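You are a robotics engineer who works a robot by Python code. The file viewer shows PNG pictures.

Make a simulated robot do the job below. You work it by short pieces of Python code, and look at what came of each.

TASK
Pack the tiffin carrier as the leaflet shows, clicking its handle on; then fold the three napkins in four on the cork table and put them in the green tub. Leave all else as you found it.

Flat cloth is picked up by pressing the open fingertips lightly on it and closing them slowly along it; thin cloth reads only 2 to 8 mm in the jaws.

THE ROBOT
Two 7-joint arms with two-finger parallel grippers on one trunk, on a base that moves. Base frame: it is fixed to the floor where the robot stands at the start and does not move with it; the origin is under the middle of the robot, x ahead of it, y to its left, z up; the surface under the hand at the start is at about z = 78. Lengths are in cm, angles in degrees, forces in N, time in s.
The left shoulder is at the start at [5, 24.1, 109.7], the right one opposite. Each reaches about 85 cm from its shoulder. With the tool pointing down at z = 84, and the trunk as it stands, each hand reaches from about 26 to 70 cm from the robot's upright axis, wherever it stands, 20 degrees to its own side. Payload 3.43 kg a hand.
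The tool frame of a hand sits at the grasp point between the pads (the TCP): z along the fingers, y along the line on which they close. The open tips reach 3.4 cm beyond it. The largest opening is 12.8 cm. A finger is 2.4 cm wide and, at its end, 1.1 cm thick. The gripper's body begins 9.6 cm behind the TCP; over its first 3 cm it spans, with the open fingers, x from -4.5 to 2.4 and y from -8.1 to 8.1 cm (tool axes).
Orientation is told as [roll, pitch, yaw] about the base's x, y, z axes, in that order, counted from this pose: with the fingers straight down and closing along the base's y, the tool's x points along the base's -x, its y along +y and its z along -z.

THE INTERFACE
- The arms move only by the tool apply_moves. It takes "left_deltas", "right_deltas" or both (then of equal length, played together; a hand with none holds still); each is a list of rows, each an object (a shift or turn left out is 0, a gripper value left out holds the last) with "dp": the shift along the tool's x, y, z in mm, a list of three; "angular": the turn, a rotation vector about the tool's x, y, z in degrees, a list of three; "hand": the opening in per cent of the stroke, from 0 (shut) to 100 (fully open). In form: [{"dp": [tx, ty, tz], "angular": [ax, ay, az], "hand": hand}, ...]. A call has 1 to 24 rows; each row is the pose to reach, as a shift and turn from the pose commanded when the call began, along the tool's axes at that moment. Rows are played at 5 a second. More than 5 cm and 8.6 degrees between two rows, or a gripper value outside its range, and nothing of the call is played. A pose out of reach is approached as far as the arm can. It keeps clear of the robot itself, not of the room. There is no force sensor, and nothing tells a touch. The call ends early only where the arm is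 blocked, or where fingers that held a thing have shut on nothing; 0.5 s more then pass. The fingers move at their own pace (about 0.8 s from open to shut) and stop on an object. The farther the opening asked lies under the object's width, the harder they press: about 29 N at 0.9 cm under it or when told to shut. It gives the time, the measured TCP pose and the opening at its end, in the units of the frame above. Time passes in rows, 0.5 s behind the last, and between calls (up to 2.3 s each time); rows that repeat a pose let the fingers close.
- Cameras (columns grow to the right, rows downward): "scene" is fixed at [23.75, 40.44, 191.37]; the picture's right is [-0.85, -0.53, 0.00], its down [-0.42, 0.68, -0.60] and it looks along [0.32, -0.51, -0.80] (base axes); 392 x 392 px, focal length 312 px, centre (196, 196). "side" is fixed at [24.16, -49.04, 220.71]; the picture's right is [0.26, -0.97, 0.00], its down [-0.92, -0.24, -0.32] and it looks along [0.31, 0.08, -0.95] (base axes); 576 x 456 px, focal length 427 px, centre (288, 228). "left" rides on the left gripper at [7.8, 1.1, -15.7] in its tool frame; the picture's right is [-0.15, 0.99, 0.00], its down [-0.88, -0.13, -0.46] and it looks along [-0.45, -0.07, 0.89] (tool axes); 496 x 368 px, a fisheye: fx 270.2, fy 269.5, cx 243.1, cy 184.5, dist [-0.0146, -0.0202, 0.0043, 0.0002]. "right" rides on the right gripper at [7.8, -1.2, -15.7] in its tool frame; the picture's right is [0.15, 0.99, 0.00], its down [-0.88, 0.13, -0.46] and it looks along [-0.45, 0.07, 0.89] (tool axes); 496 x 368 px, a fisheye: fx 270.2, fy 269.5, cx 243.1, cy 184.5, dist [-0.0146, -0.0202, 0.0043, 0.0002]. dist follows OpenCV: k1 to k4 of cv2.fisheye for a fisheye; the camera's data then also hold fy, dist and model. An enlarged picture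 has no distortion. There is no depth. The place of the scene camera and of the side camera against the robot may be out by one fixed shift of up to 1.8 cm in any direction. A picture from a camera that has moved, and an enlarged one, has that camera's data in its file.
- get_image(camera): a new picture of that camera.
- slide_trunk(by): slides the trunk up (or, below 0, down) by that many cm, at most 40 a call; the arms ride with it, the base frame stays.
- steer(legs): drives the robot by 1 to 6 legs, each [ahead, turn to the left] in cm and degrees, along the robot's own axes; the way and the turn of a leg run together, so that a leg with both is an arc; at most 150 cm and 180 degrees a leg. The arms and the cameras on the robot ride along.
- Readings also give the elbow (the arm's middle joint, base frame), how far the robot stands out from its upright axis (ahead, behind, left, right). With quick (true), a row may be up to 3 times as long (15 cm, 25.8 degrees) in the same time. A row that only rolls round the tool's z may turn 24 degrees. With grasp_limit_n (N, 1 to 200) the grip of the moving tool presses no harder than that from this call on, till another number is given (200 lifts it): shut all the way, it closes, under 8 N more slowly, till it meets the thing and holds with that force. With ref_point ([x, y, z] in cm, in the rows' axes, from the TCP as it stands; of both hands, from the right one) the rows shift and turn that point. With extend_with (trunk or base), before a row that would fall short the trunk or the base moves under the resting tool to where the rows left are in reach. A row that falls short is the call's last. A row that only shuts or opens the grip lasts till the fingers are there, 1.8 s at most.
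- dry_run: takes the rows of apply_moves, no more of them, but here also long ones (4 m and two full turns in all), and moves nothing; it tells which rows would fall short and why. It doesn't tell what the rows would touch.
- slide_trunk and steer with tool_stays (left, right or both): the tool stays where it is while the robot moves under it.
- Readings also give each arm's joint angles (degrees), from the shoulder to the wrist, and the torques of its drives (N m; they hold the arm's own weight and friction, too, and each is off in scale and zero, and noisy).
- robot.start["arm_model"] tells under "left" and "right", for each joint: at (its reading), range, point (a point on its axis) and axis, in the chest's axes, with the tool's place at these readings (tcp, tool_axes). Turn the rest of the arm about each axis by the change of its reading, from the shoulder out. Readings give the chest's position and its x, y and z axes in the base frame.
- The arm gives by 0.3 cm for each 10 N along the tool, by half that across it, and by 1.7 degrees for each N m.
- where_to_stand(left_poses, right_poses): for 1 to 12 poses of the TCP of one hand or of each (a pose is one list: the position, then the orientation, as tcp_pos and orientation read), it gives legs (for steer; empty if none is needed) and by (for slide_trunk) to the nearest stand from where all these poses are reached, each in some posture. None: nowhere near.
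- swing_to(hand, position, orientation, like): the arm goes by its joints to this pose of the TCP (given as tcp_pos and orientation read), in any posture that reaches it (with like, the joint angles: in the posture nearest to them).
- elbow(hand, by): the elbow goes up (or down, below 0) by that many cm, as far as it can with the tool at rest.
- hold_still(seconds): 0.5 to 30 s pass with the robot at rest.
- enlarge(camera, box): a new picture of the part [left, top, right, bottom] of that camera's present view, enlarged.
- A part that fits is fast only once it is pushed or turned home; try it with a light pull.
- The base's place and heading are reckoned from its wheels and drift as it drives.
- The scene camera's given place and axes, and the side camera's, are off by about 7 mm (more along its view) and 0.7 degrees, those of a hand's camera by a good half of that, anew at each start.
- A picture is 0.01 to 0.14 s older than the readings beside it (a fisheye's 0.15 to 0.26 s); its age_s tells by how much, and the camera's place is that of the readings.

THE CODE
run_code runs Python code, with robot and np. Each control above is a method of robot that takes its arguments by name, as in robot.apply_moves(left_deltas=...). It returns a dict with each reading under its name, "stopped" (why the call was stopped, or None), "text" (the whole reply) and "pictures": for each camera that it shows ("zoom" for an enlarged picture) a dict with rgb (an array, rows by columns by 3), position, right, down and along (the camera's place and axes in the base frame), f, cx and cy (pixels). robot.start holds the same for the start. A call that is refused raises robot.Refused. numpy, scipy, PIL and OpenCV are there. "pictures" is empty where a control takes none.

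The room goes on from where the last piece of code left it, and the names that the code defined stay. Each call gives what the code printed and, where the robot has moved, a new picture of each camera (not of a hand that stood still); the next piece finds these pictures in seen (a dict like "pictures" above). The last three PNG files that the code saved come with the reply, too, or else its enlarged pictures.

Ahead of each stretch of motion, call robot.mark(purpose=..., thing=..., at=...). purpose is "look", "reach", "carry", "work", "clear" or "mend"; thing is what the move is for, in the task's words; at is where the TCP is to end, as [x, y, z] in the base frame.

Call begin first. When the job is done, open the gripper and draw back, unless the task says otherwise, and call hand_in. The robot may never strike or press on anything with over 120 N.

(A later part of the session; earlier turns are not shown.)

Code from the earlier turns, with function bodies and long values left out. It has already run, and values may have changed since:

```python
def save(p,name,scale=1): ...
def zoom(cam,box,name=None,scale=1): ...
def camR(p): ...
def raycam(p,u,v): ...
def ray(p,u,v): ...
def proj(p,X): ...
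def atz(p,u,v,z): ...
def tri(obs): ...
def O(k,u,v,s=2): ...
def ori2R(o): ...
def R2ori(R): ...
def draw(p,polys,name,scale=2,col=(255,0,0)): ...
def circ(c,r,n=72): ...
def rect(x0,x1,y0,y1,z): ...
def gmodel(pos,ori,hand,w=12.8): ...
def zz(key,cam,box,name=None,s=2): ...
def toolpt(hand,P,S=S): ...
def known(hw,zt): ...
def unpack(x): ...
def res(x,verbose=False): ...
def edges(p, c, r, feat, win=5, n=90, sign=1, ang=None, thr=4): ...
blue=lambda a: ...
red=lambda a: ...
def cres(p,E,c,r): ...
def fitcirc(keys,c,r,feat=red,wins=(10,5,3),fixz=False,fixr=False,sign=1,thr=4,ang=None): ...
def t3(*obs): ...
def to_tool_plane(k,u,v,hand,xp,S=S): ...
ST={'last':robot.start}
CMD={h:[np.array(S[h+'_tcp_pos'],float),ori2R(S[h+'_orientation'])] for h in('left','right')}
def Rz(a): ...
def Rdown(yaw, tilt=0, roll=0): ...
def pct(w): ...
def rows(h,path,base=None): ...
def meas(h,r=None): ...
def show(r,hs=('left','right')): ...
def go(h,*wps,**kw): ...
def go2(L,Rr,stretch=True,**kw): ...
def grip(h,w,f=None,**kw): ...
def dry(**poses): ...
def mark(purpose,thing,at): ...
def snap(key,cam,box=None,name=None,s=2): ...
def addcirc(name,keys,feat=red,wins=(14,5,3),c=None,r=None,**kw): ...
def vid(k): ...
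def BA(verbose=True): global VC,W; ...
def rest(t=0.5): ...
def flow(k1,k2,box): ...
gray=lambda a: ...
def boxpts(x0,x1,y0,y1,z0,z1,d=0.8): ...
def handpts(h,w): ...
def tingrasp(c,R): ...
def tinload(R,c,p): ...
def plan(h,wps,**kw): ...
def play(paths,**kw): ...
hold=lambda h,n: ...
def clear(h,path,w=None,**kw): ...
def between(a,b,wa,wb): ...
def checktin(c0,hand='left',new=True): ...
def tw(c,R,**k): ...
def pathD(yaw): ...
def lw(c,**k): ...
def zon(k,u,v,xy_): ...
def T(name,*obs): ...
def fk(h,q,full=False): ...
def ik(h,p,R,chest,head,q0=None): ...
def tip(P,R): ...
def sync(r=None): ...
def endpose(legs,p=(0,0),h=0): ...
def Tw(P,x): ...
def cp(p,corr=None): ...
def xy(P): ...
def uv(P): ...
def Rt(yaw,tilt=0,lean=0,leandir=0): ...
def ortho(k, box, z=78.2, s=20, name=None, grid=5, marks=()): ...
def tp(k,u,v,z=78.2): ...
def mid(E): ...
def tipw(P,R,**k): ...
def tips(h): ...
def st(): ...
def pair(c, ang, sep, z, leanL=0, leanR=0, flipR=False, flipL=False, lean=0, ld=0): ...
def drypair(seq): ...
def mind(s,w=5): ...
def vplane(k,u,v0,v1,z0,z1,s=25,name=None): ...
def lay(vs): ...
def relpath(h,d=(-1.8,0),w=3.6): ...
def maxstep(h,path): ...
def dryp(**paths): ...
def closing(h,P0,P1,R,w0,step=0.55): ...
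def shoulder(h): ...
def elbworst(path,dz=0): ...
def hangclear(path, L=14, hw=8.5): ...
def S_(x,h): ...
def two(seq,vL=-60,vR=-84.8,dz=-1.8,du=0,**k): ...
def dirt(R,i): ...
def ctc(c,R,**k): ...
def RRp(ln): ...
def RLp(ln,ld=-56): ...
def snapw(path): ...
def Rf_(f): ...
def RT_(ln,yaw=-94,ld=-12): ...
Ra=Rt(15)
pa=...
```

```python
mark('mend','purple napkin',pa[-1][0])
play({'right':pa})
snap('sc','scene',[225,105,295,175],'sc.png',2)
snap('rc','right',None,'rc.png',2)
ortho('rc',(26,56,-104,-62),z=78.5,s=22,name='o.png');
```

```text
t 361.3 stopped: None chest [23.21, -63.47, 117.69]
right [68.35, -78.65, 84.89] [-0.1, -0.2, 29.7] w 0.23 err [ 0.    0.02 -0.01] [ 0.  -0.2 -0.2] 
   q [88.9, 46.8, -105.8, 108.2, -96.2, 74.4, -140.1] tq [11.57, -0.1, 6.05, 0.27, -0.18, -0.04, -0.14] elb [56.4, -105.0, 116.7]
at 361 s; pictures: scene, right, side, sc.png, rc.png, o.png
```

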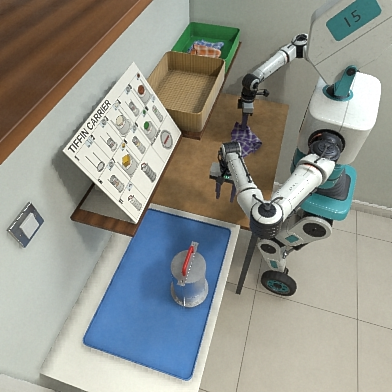

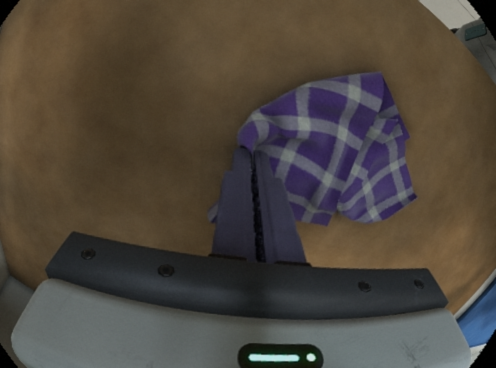

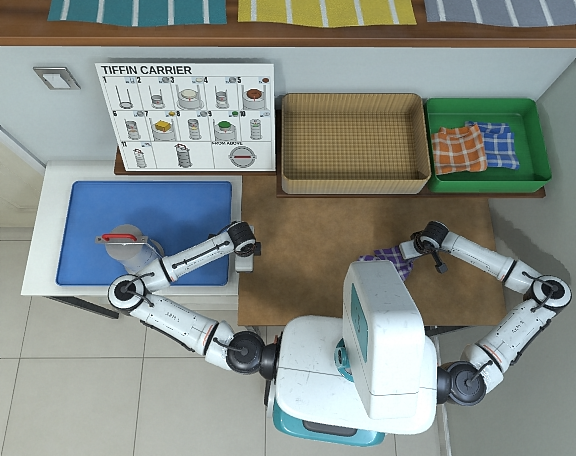

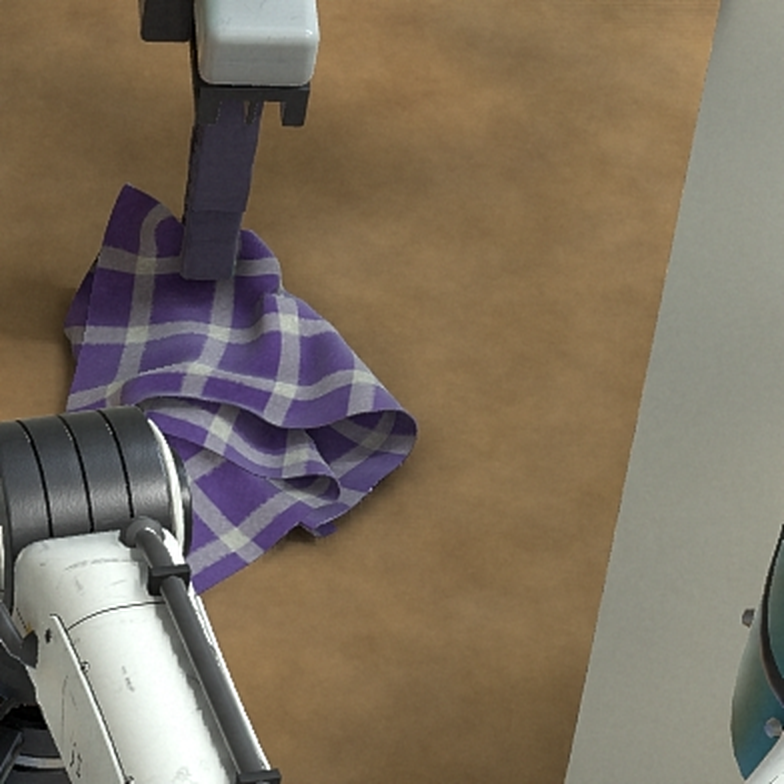

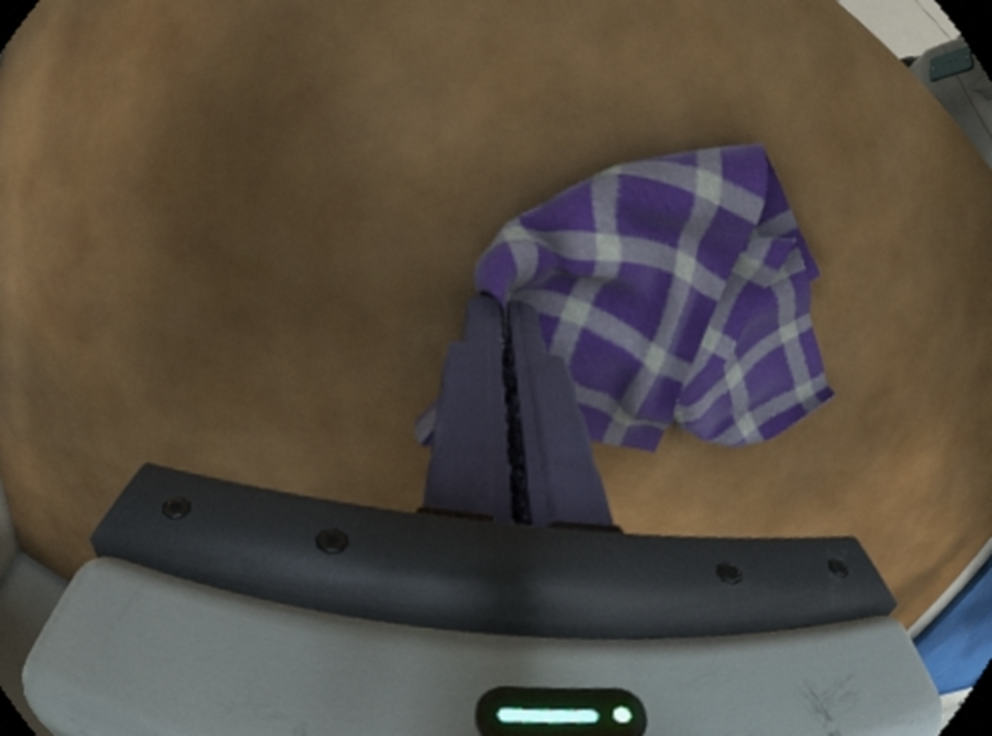

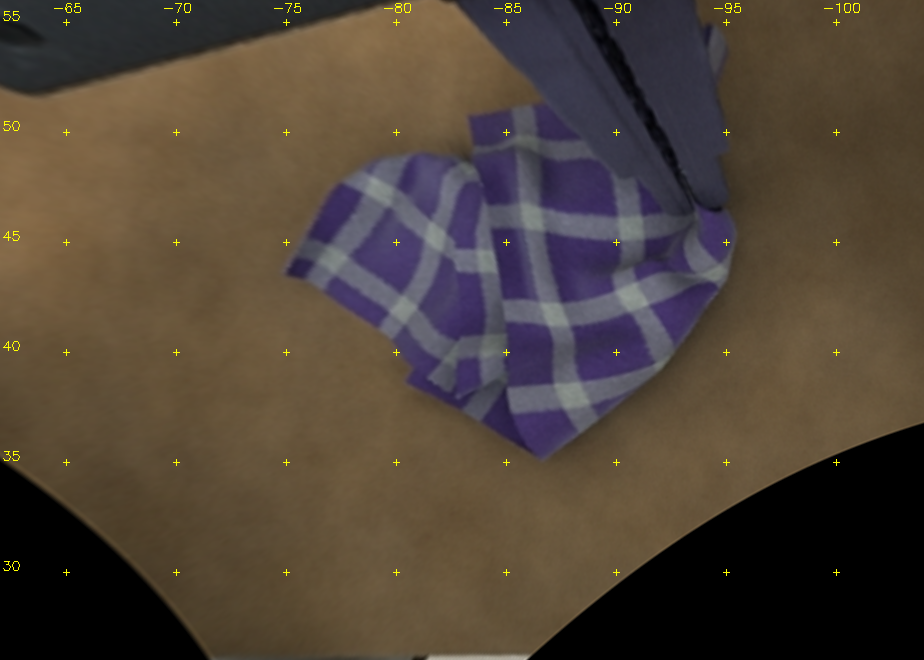

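```python
snap('rc','right',[290,55,430,235],'rc.png',2)
ortho('rc',(32,54,-96,-72),z=78.5,s=40,name='o.png',grid=2);
snap('sc','scene',[228,118,268,158],'sc.png',2)
print(uv(np.array(ST['last']['right_elbow'])))
```

```text
[  28.3  -116.39  116.7 ]
at 361 s; pictures: rc.png, o.png, sc.png
```

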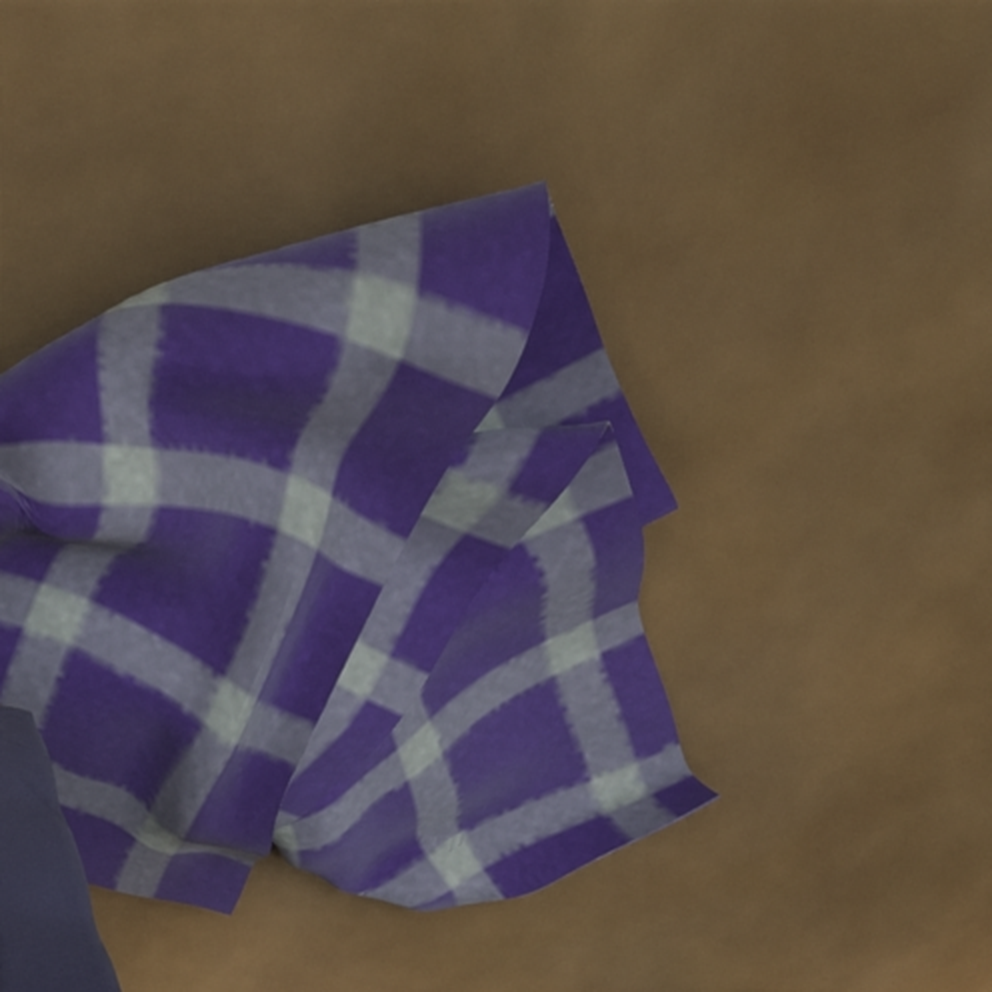

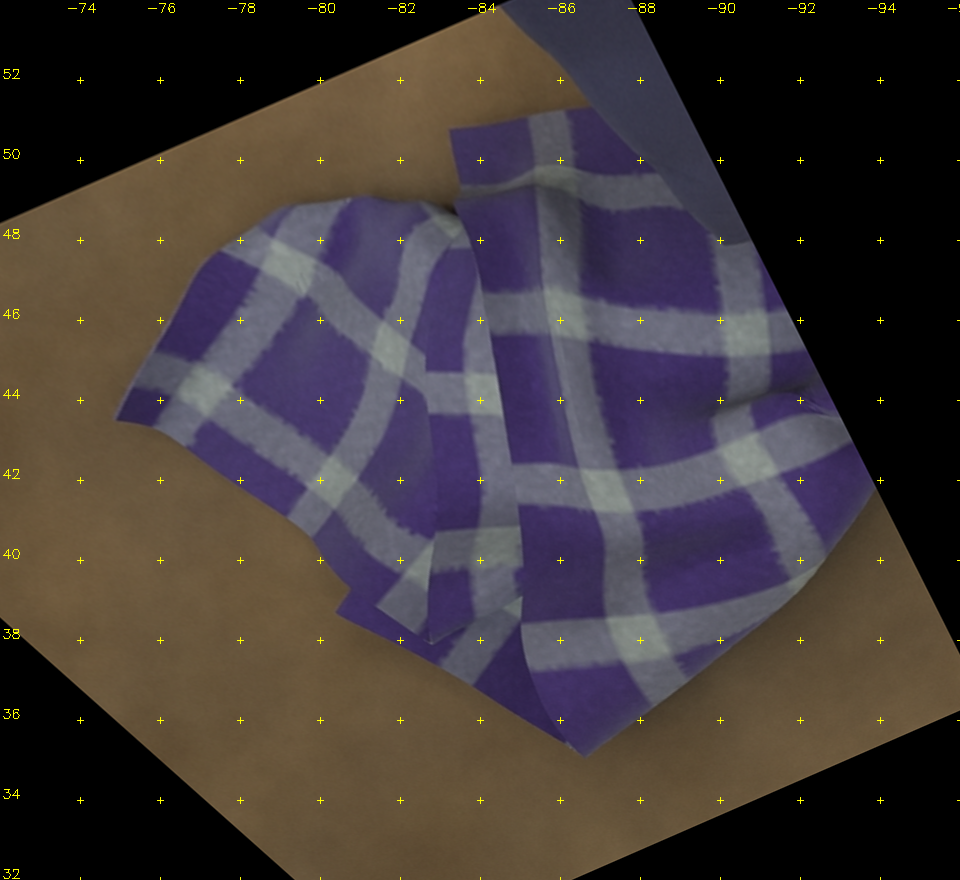

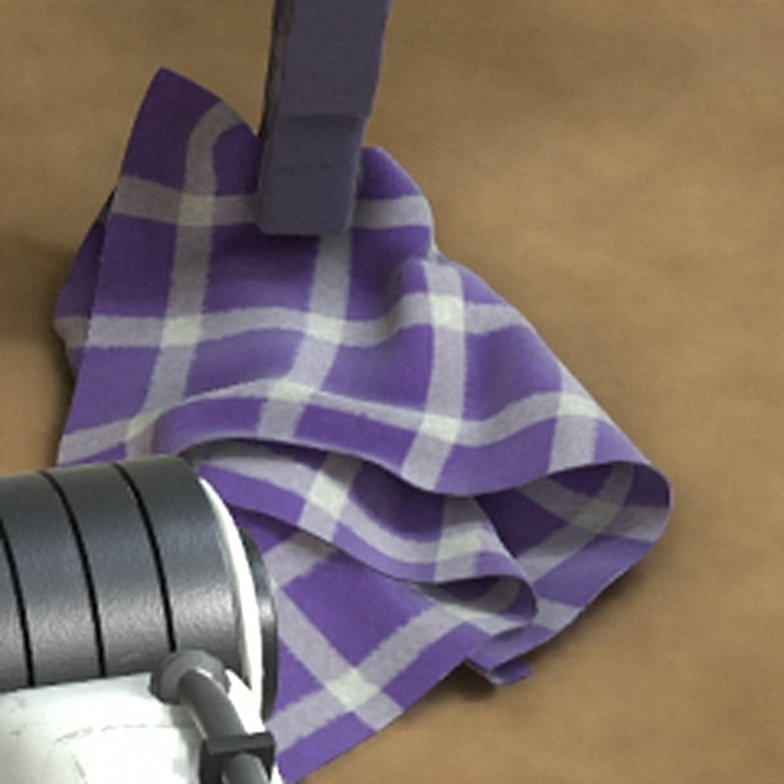

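```python
RA=Rt(-30)
pr=plan('right',[tipw([46.6,-94,81.3],Ra,w=1.2,t=1),tipw([46.6,-94,81.6],Ra,w=3.0,t=1.2),tipw([46,-94.8,86],Rt(10),w=3.6,v=3),tipw([42,-97,94],Rt(-15),w=4.2,v=3.5)])
pl=plan('left',[tipw([44,-62,87.5],Rt(-52),v=4),tipw([43.9,-73,85],Rt(-34),v=3.6),tipw([43.9,-76.5,82.5],RA,v=2.5,w=4.5)])
print(len(pr),len(pl))
r=dryp(left=pl,right=pr); clear('left',pl); clear('right',pr); elbworst(pr); between(pl,pr,4.6,4.2); maxstep('left',pl); maxstep('right',pr)
pl2=[(tipw([43.9,-77.3,78],RA)['p'],RA,None)]
between(pl2,pr[-1:],4.6,4.2)
for z in (106,110,114,118):
    for yw in (-30,-90):
        print(z,yw,end=' '); dry(left=[(tipw([42,-60,z],Rt(yw))['p'],Rt(yw))])
```

```text
9 12
every row is in reach
left 12 {'shelf2': (6.5, 2), 'basket': (7.5, 2)}
right 9 {'shelf2': (4.8, 0), 'basket': (5.5, 1), 'tubF': (5.6, 0), 'tubL': (5.8, 0)}
reach/elbow worst v [(39, -117), (39, -117), (39, -117), (38, -117), (37, -118), (36, -119), (35, -119), (34, -120), (34, -120)]
hands [39. 35. 31. 28. 25. 21. 17. 14. 12. 10.  8.  8.]
left max step cm/deg/offaxis [3.8 7.1 0. ]
right max step cm/deg/offaxis [2.7 7.3 0. ]
hands [7.]
106 -30 every row is in reach
106 -90 every row is in reach
110 -30 every row is in reach
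110 -90 every row is in reach
114 -30 every row is in reach
114 -90 every row is in reach
118 -30 every row is in reach
118 -90 every row is in reach
at 361 s; pictures: scene, side
```

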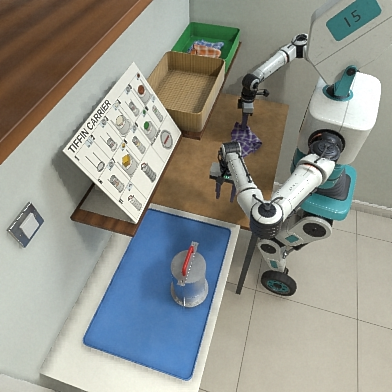

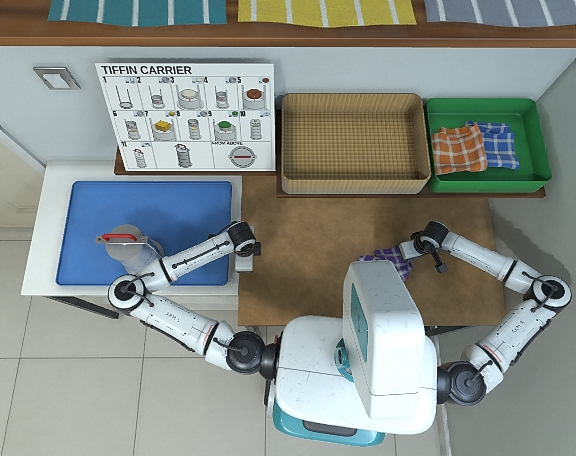

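```python
for yl in (-30,-120):
    Rl=Rt(yl); a=[(tipw([43.9,-77.3,78],Rl)['p'],Rl,None)]
    for yr in (15,-10,-30,-60,40):
        for zz,vv,ln in ((81.5,-94,0),(84,-95,0),(82,-95.5,10)):
            Rr=Rt(yr,0,ln,-90); b=[(tipw([46.6,vv,zz],Rr)['p'],Rr,None)]
            print(yl,yr,zz,ln,end=' '); between(a,b,4.6,0.3)
Rr=Rt(15,0,10,-90); print(dirt(Rr,2)); elbworst([(tipw([46.6,-95.5,82],Rr)['p'],Rr,None)])
```

```text
-30 15 81.5 0 hands [4.]
-30 15 84 0 hands [5.]
-30 15 82 10 hands [3.]
-30 -10 81.5 0 hands [4.]
-30 -10 84 0 hands [5.]
-30 -10 82 10 hands [3.]
-30 -30 81.5 0 hands [6.]
-30 -30 84 0 hands [6.]
-30 -30 82 10 hands [3.]
-30 -60 81.5 0 hands [3.]
-30 -60 84 0 hands [4.]
-30 -60 82 10 hands [1.]
-30 40 81.5 0 hands [4.]
-30 40 84 0 hands [4.]
-30 40 82 10 hands [3.]
-120 15 81.5 0 hands [4.]
-120 15 84 0 hands [5.]
-120 15 82 10 hands [3.]
-120 -10 81.5 0 hands [5.]
-120 -10 84 0 hands [6.]
-120 -10 82 10 hands [3.]
-120 -30 81.5 0 hands [4.]
-120 -30 84 0 hands [5.]
-120 -30 82 10 hands [3.]
-120 -60 81.5 0 hands [3.]
-120 -60 84 0 hands [4.]
-120 -60 82 10 hands [1.]
-120 40 81.5 0 hands [5.]
-120 40 84 0 hands [6.]
-120 40 82 10 hands [3.]
[-0.   -0.17 -0.98]
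reach/elbow worst v [(39, -115)]
at 361 s; pictures: none, as the robot has not moved
```

```python
pl=plan('left',[tipw([43.6,-62,87.5],Rt(-52),v=4),tipw([43.7,-72.5,85],Rt(-34),v=3.6),tipw([43.9,-76.3,82.5],RA,v=2.5,w=4.5)])
between(pl,[(CMD['right'][0],CMD['right'][1],None)],4.6,0.3)
mark('mend','purple napkin',pl[-1][0])
play({'left':pl})
snap('lc','left',None,'lc.png',2)
ortho('lc',(32,54,-92,-68),z=78.4,s=40,name='o.png',grid=2);
snap('rc','right',None,'rc.png',2);
```

```text
hands [39. 35. 31. 27. 24. 20. 16. 13.  9.  7.  5.  5.]
t 364.1 stopped: None chest [23.21, -63.5, 117.76]
left [61.19, -62.29, 85.81] [0.1, 0.3, -15.0] w 4.6 err [-0.01 -0.04 -0.09] [0.2 0.3 0.1] 
   q [80.4, 7.3, -94.9, 95.7, 80.2, -85.1, 66.9] tq [13.04, -0.02, 6.95, 0.44, 0.04, -0.1, 0.08] elb [55.1, -33.1, 112.4]
at 364 s; pictures: scene, left, side, lc.png, o.png, rc.png
```

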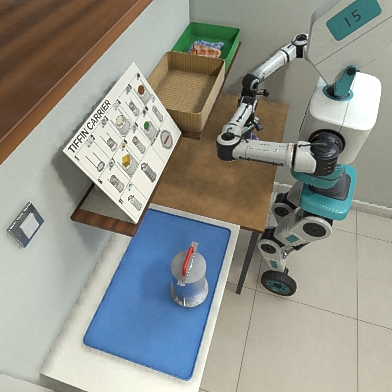

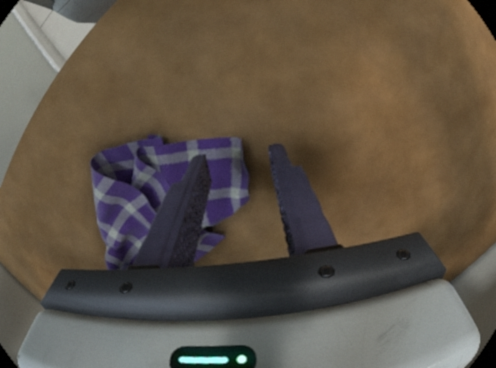

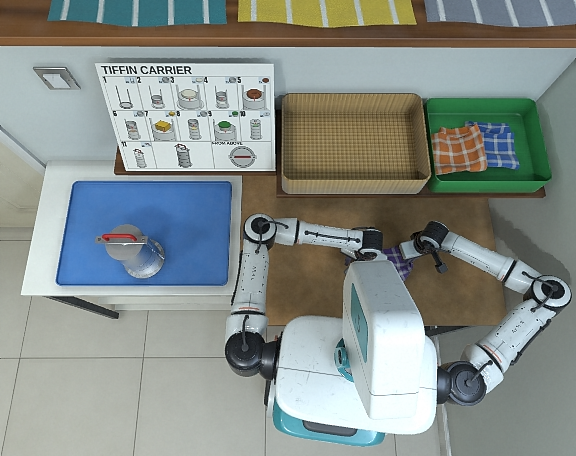

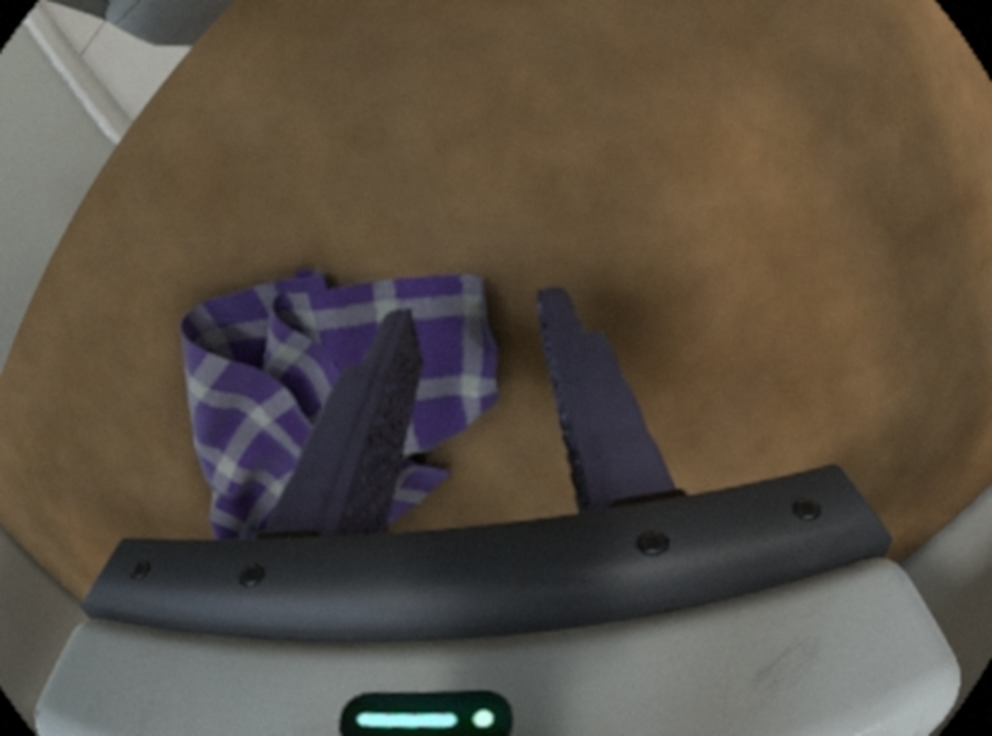

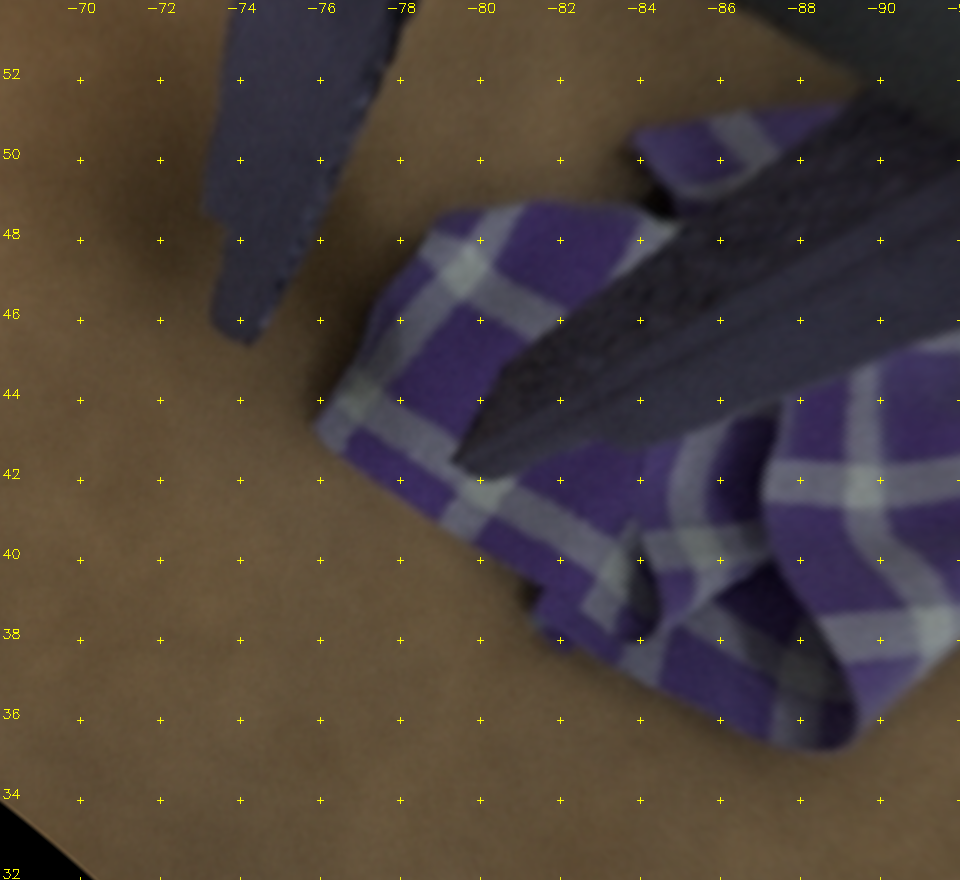

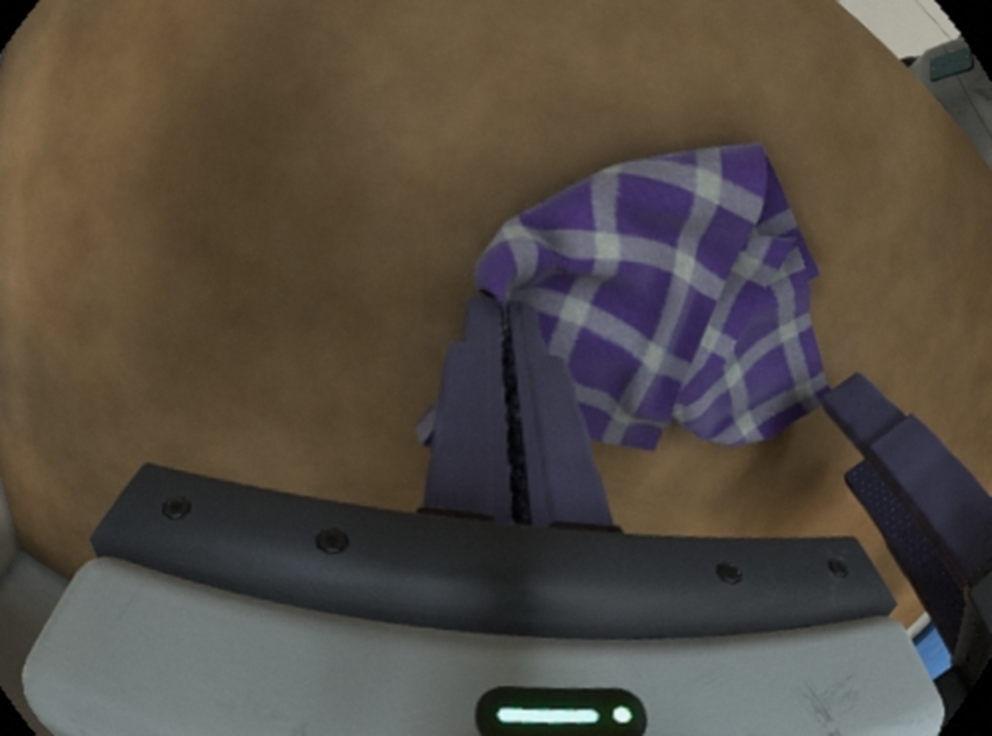

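```python
snap('lz','left',[170,115,290,235],'lz.png',2)
snap('rz','right',[340,130,440,230],'rz.png',2);
```

```text
at 364 s; pictures: lz.png, rz.png
```

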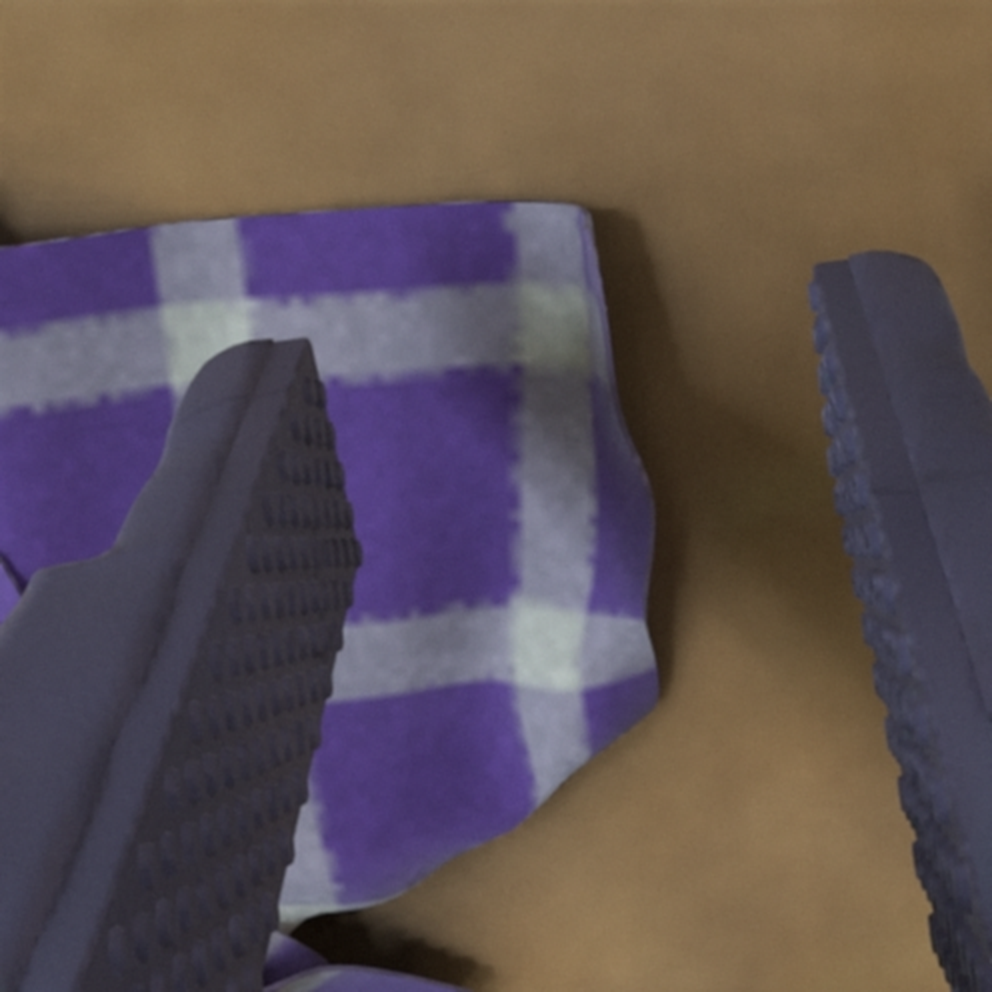

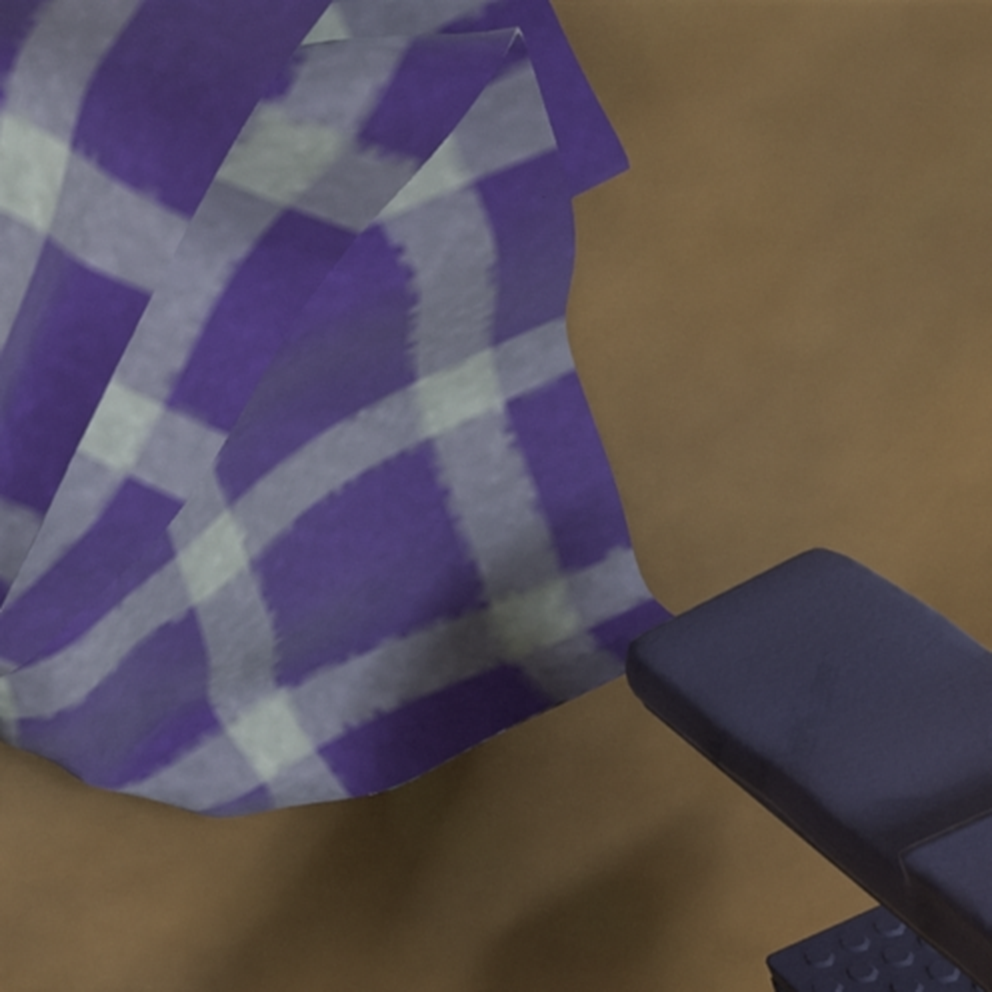

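```python
o_=lambda P:(round(float(np.dot(P[:2]-[43.5,-75],[-0.5,-0.866])),2),round(float(np.dot(P[:2]-[43.5,-75],[0.866,-0.5])),2))
for nm,a,b in [('x11',(552,325),(535,620)),('x12',(548,648),(270,740)),('x21',(208,345),(458,392)),('hemAC1a',(510,205),(628,550)),('hemAC2a',(240,218),(576,368)),('hemAC2b',(150,225),(566,320)),('hemAB2a',(646,620),(352,795)),('hemAB2b',(656,670),(275,806)),('hemAB1b',(607,385),(555,705)),('hemAB1a',(600,290),(624,672))]:
    o=t3(('lz',)+a,('rz',)+b); P=uv(o[0]); print(nm,P.round(2),o[1],o_(P))
o=t3(('lz',588,212),('rc',834,396)); P=uv(o[0]); print('tip',P.round(2),o[1],o_(P))
```

```text
x11 [ 44.18 -76.99  78.32] [0.08 0.08] (1.38, 1.58)
x12 [ 47.2  -79.5   78.73] [0.05 0.05] (2.04, 5.46)
x21 [ 41.9  -80.23  78.28] [0.03 0.03] (5.33, 1.23)
hemAC1a [ 42.81 -76.49  78.24] [0.07 0.07] (1.64, 0.15)
hemAC2a [ 41.02 -78.96  78.19] [0.02 0.02] (4.67, -0.16)
hemAC2b [ 40.49 -79.72  78.4 ] [0.07 0.07] (5.6, -0.25)
hemAB2a [ 47.39 -78.2   79.17] [0.01 0.01] (0.83, 4.97)
hemAB2b [ 48.19 -78.67  78.7 ] [0.01 0.01] (0.83, 5.9)
hemAB1b [ 44.89 -76.72  79.26] [0.12 0.12] (0.8, 2.07)
hemAB1a [ 44.07 -76.13  79.15] [0.18 0.18] (0.69, 1.05)
tip [ 43.31 -75.68  79.17] [0.19 0.19] (0.68, 0.18)
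at 364 s; pictures: none, as the robot has not moved
```

```python
for t in (0.7,-0.7): print(t,dirt(Rt(-30,t),1))
tl=0.7 if dirt(Rt(-30,0.7),1)[2]<0 else -0.7
RA=Rt(-30,tl)
P0=[43.86,-77.58,78.02]
p1=plan('left',[tipw([43.86,-77.5,80.0],RA,v=1.8),tipw(P0,RA,v=0.9)])
p2=closing('left',P0,[43.86,-77.58,78.02],RA,4.6)
between(p1,[(CMD['right'][0],CMD['right'][1],None)],4.6,0.3)
mark('mend','purple napkin',p1[-1][0])
play({'left':p1+p2},grasp_limit_n=15)
st()
snap('lz','left',[170,100,310,240],'lz.png',2)
snap('rz','right',[330,110,460,240],'rz.png',2);
```

```text
0.7 [0.5  0.87 0.  ]
-0.7 [0.5  0.87 0.  ]
hands [5. 4. 4. 3. 3. 3.]
t 368.7 stopped: None chest [23.19, -63.49, 117.72]
left [61.55, -63.55, 81.59] [-0.1, 0.7, -15.4] w 0.23 err [ 0.02 -0.04  0.17] [-0.1  0.  -0.3] 
   q [76.9, 4.2, -98.4, 89.9, 77.4, -81.0, 64.9] tq [10.64, 0.14, 5.28, -0.01, 0.02, -0.21, 0.08] elb [55.0, -34.8, 110.4]
left tip [ 43.87 -77.63  78.19] err [ 0.02 -0.04  0.17] w 0.23 elb [ 45. -48. 110.] q [ 77   4 -98  90  77 -81  65] tq [10.64, 0.14, 5.28, -0.01]
right tip [ 46.6  -93.98  81.48] err [-0.02  0.02 -0.02] w 0.23 elb [  28. -116.  117.] q [  89   47 -106  108  -96   74 -140] tq [12.6, -0.65, 5.81, 0.79]
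t 368.7 chest [  6.84 -67.75 117.72]
at 369 s; pictures: scene, left, side, lz.png, rz.png
```

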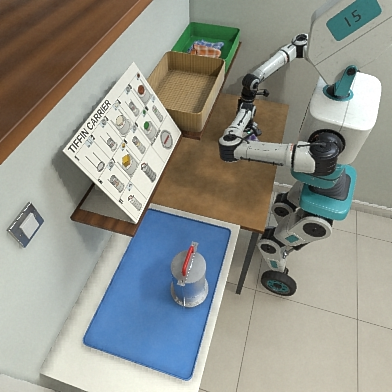

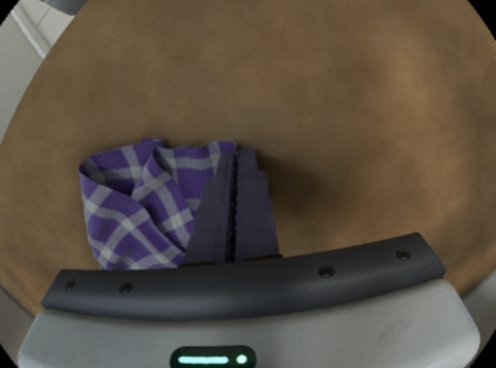

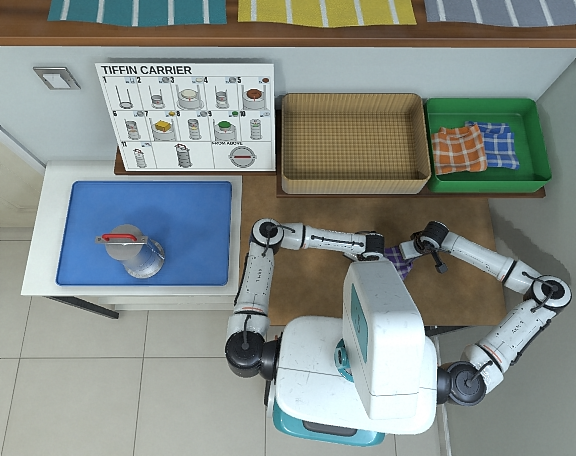

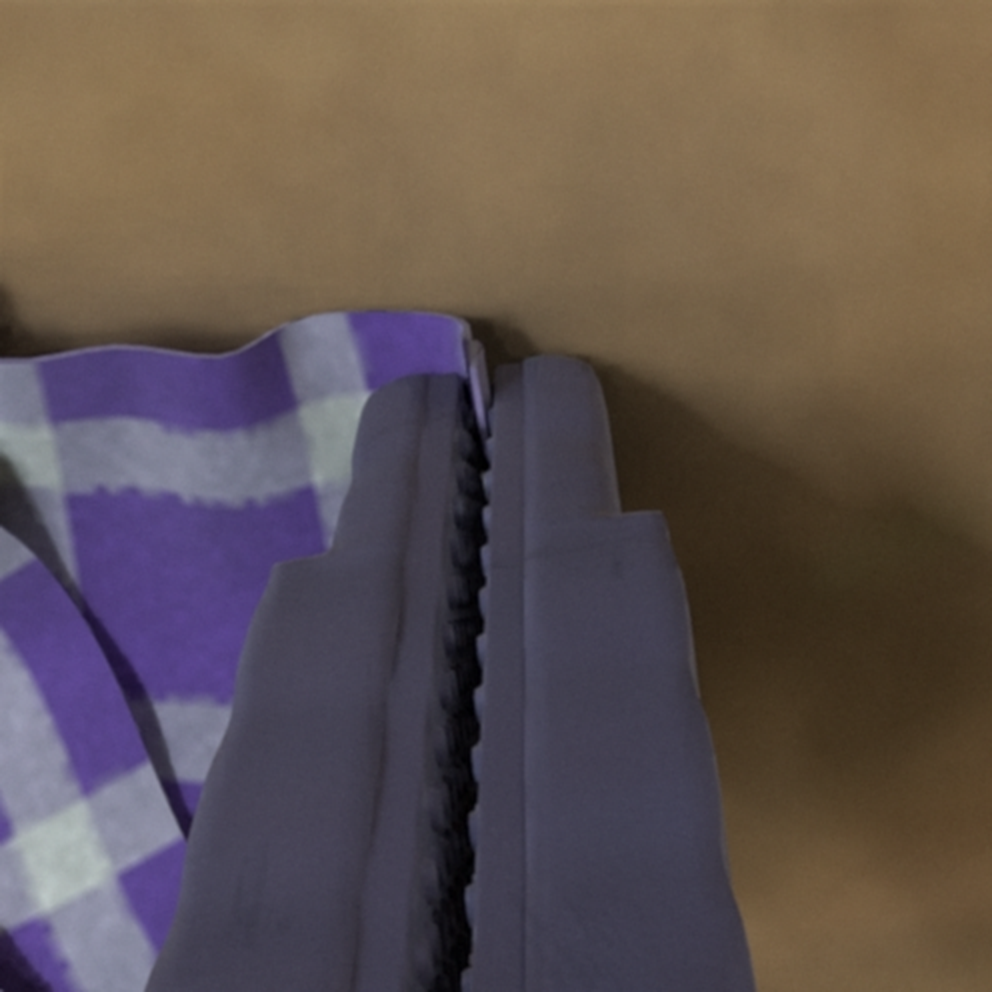

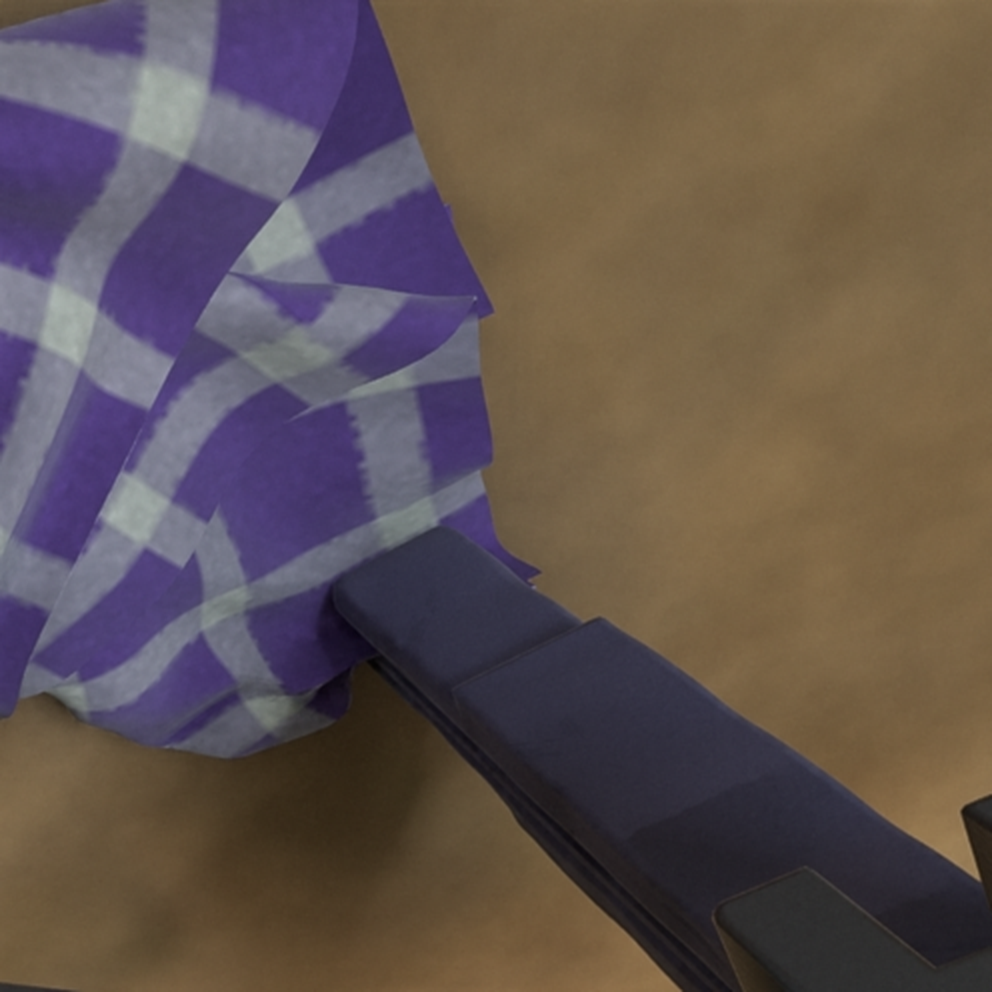

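```python
RA=Rt(-30)
L=[tipw([43.9,-77,80.5],RA,v=1.6),tipw([44,-72,86],RA,v=3),tipw([45,-65,96],Rt(-33),v=3.3),tipw([46,-61.5,103],Rt(-36),v=3)]
Rr=[tipw([46.6,-94,82.3],Ra,t=1.6),tipw([46,-92,86.5],Rt(12),t=2.5),tipw([46,-86,96],Rt(5),t=3.7),tipw([46,-83,103],Rt(0),t=2.6)]
n=max(len(plan('left',L)),len(plan('right',Rr))); pl=plan('left',L,n=n); pr=plan('right',Rr,n=n)
print([round(float(np.linalg.norm(a[0]-b[0])),1) for a,b in zip(pl,pr)])
r=dryp(left=pl,right=pr); clear('left',pl); clear('right',pr); between(pl,pr,.3,.3)
assert 'every' in r['text']
mark('mend','purple napkin',pl[-1][0])
play({'left':pl,'right':pr}); rest(0.5)
snap('lc','left',None,'lc.png',2)
snap('rc','right',None,'rc.png',2)
snap('sc','scene',[205,85,295,175],'sc.png',2);
```

```text
[17.1, 17.4, 18.3, 19.4, 20.2, 20.5, 20.7, 21.0, 21.2, 21.3, 21.5, 21.5]
every row is in reach
left 12 {'shelf2': (6.3, 8), 'basket': (5.7, 11)}
right 12 {'shelf2': (4.8, 0), 'basket': (5.4, 1), 'tubF': (5.6, 1), 'tubL': (5.8, 1)}
hands [4. 4. 5. 6. 7. 7. 7. 8. 8. 8. 8. 8.]
t 371.5 stopped: None chest [23.2, -63.47, 117.66]
left [59.4, -47.44, 106.36] [-0.3, 0.0, -21.3] w 0.23 err [-0.04 -0.03 -0.04] [-0.3  0.1 -0.2] 
   q [101.8, 34.2, -80.0, 112.0, 105.7, -101.3, 51.6] tq [11.73, 0.37, 6.53, -2.61, -0.06, -0.81, 0.09] elb [49.0, -19.9, 123.4]
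right [64.97, -68.12, 106.41] [0.2, 0.2, 14.8] w 0.23 err [0.02 0.07 0.01] [ 0.1  0.2 -0.1] 
   q [109.0, 30.8, -90.1, 104.5, -71.4, 95.0, -112.9] tq [13.07, -0.68, 5.93, -1.81, -0.26, 0.68, -0.06] elb [59.0, -97.4, 126.7]
at 372 s; pictures: scene, right, left, side, lc.png, rc.png, sc.png
```

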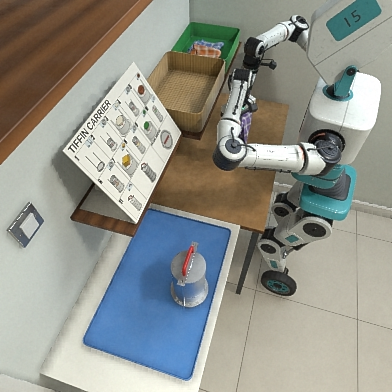

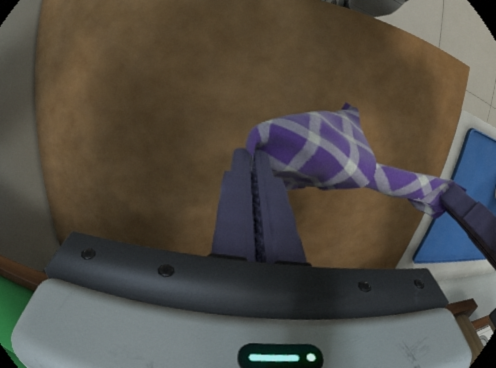

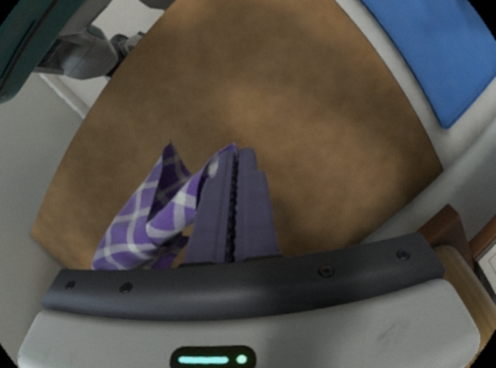

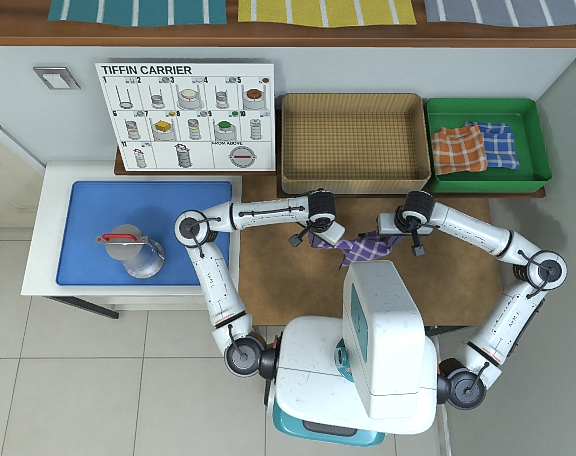

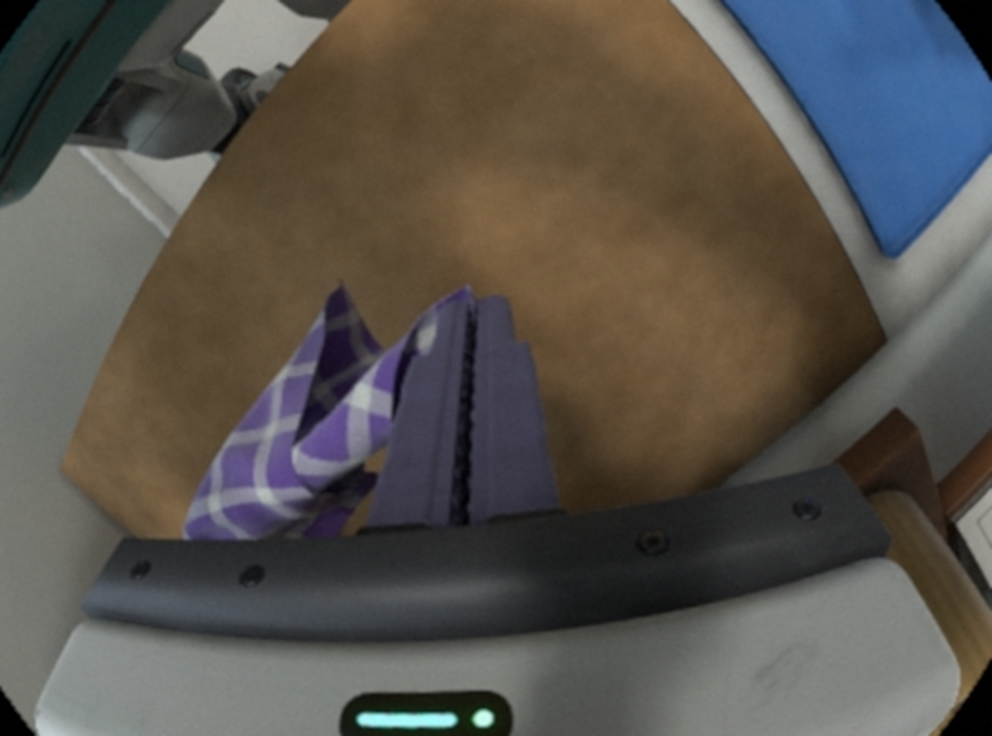

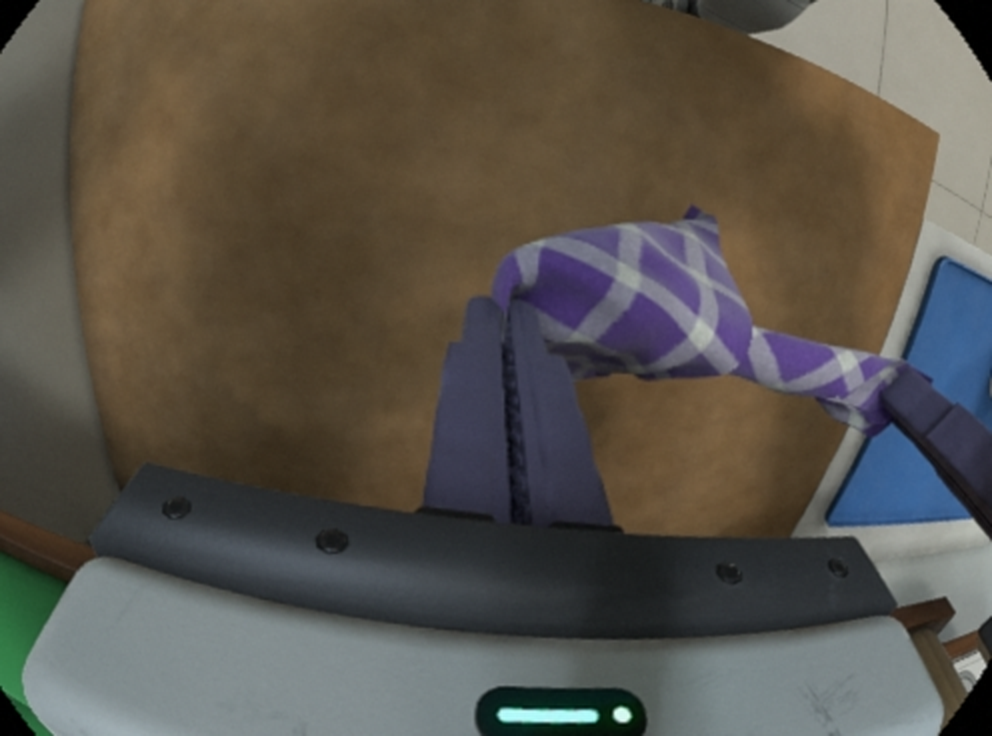

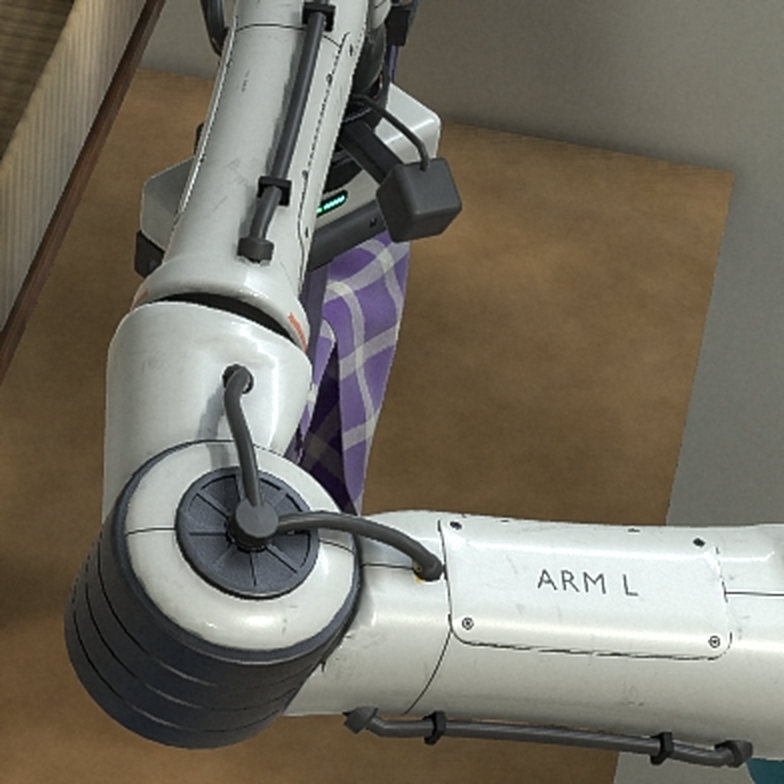

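```python
snap('lz','left',[80,125,250,295],'lz.png',2)
snap('rz','right',[240,80,480,240],'rz.png',2)
snap('sd','side',[315,215,415,290],'sd.png',2)
o=t3(('lc',340,283),('rc',695,207)); print(uv(o[0]).round(1),o[1])
```

```text
[ 41.3 -70.3  88.4] [0.01 0.01]
at 372 s; pictures: lz.png, rz.png, sd.png
```

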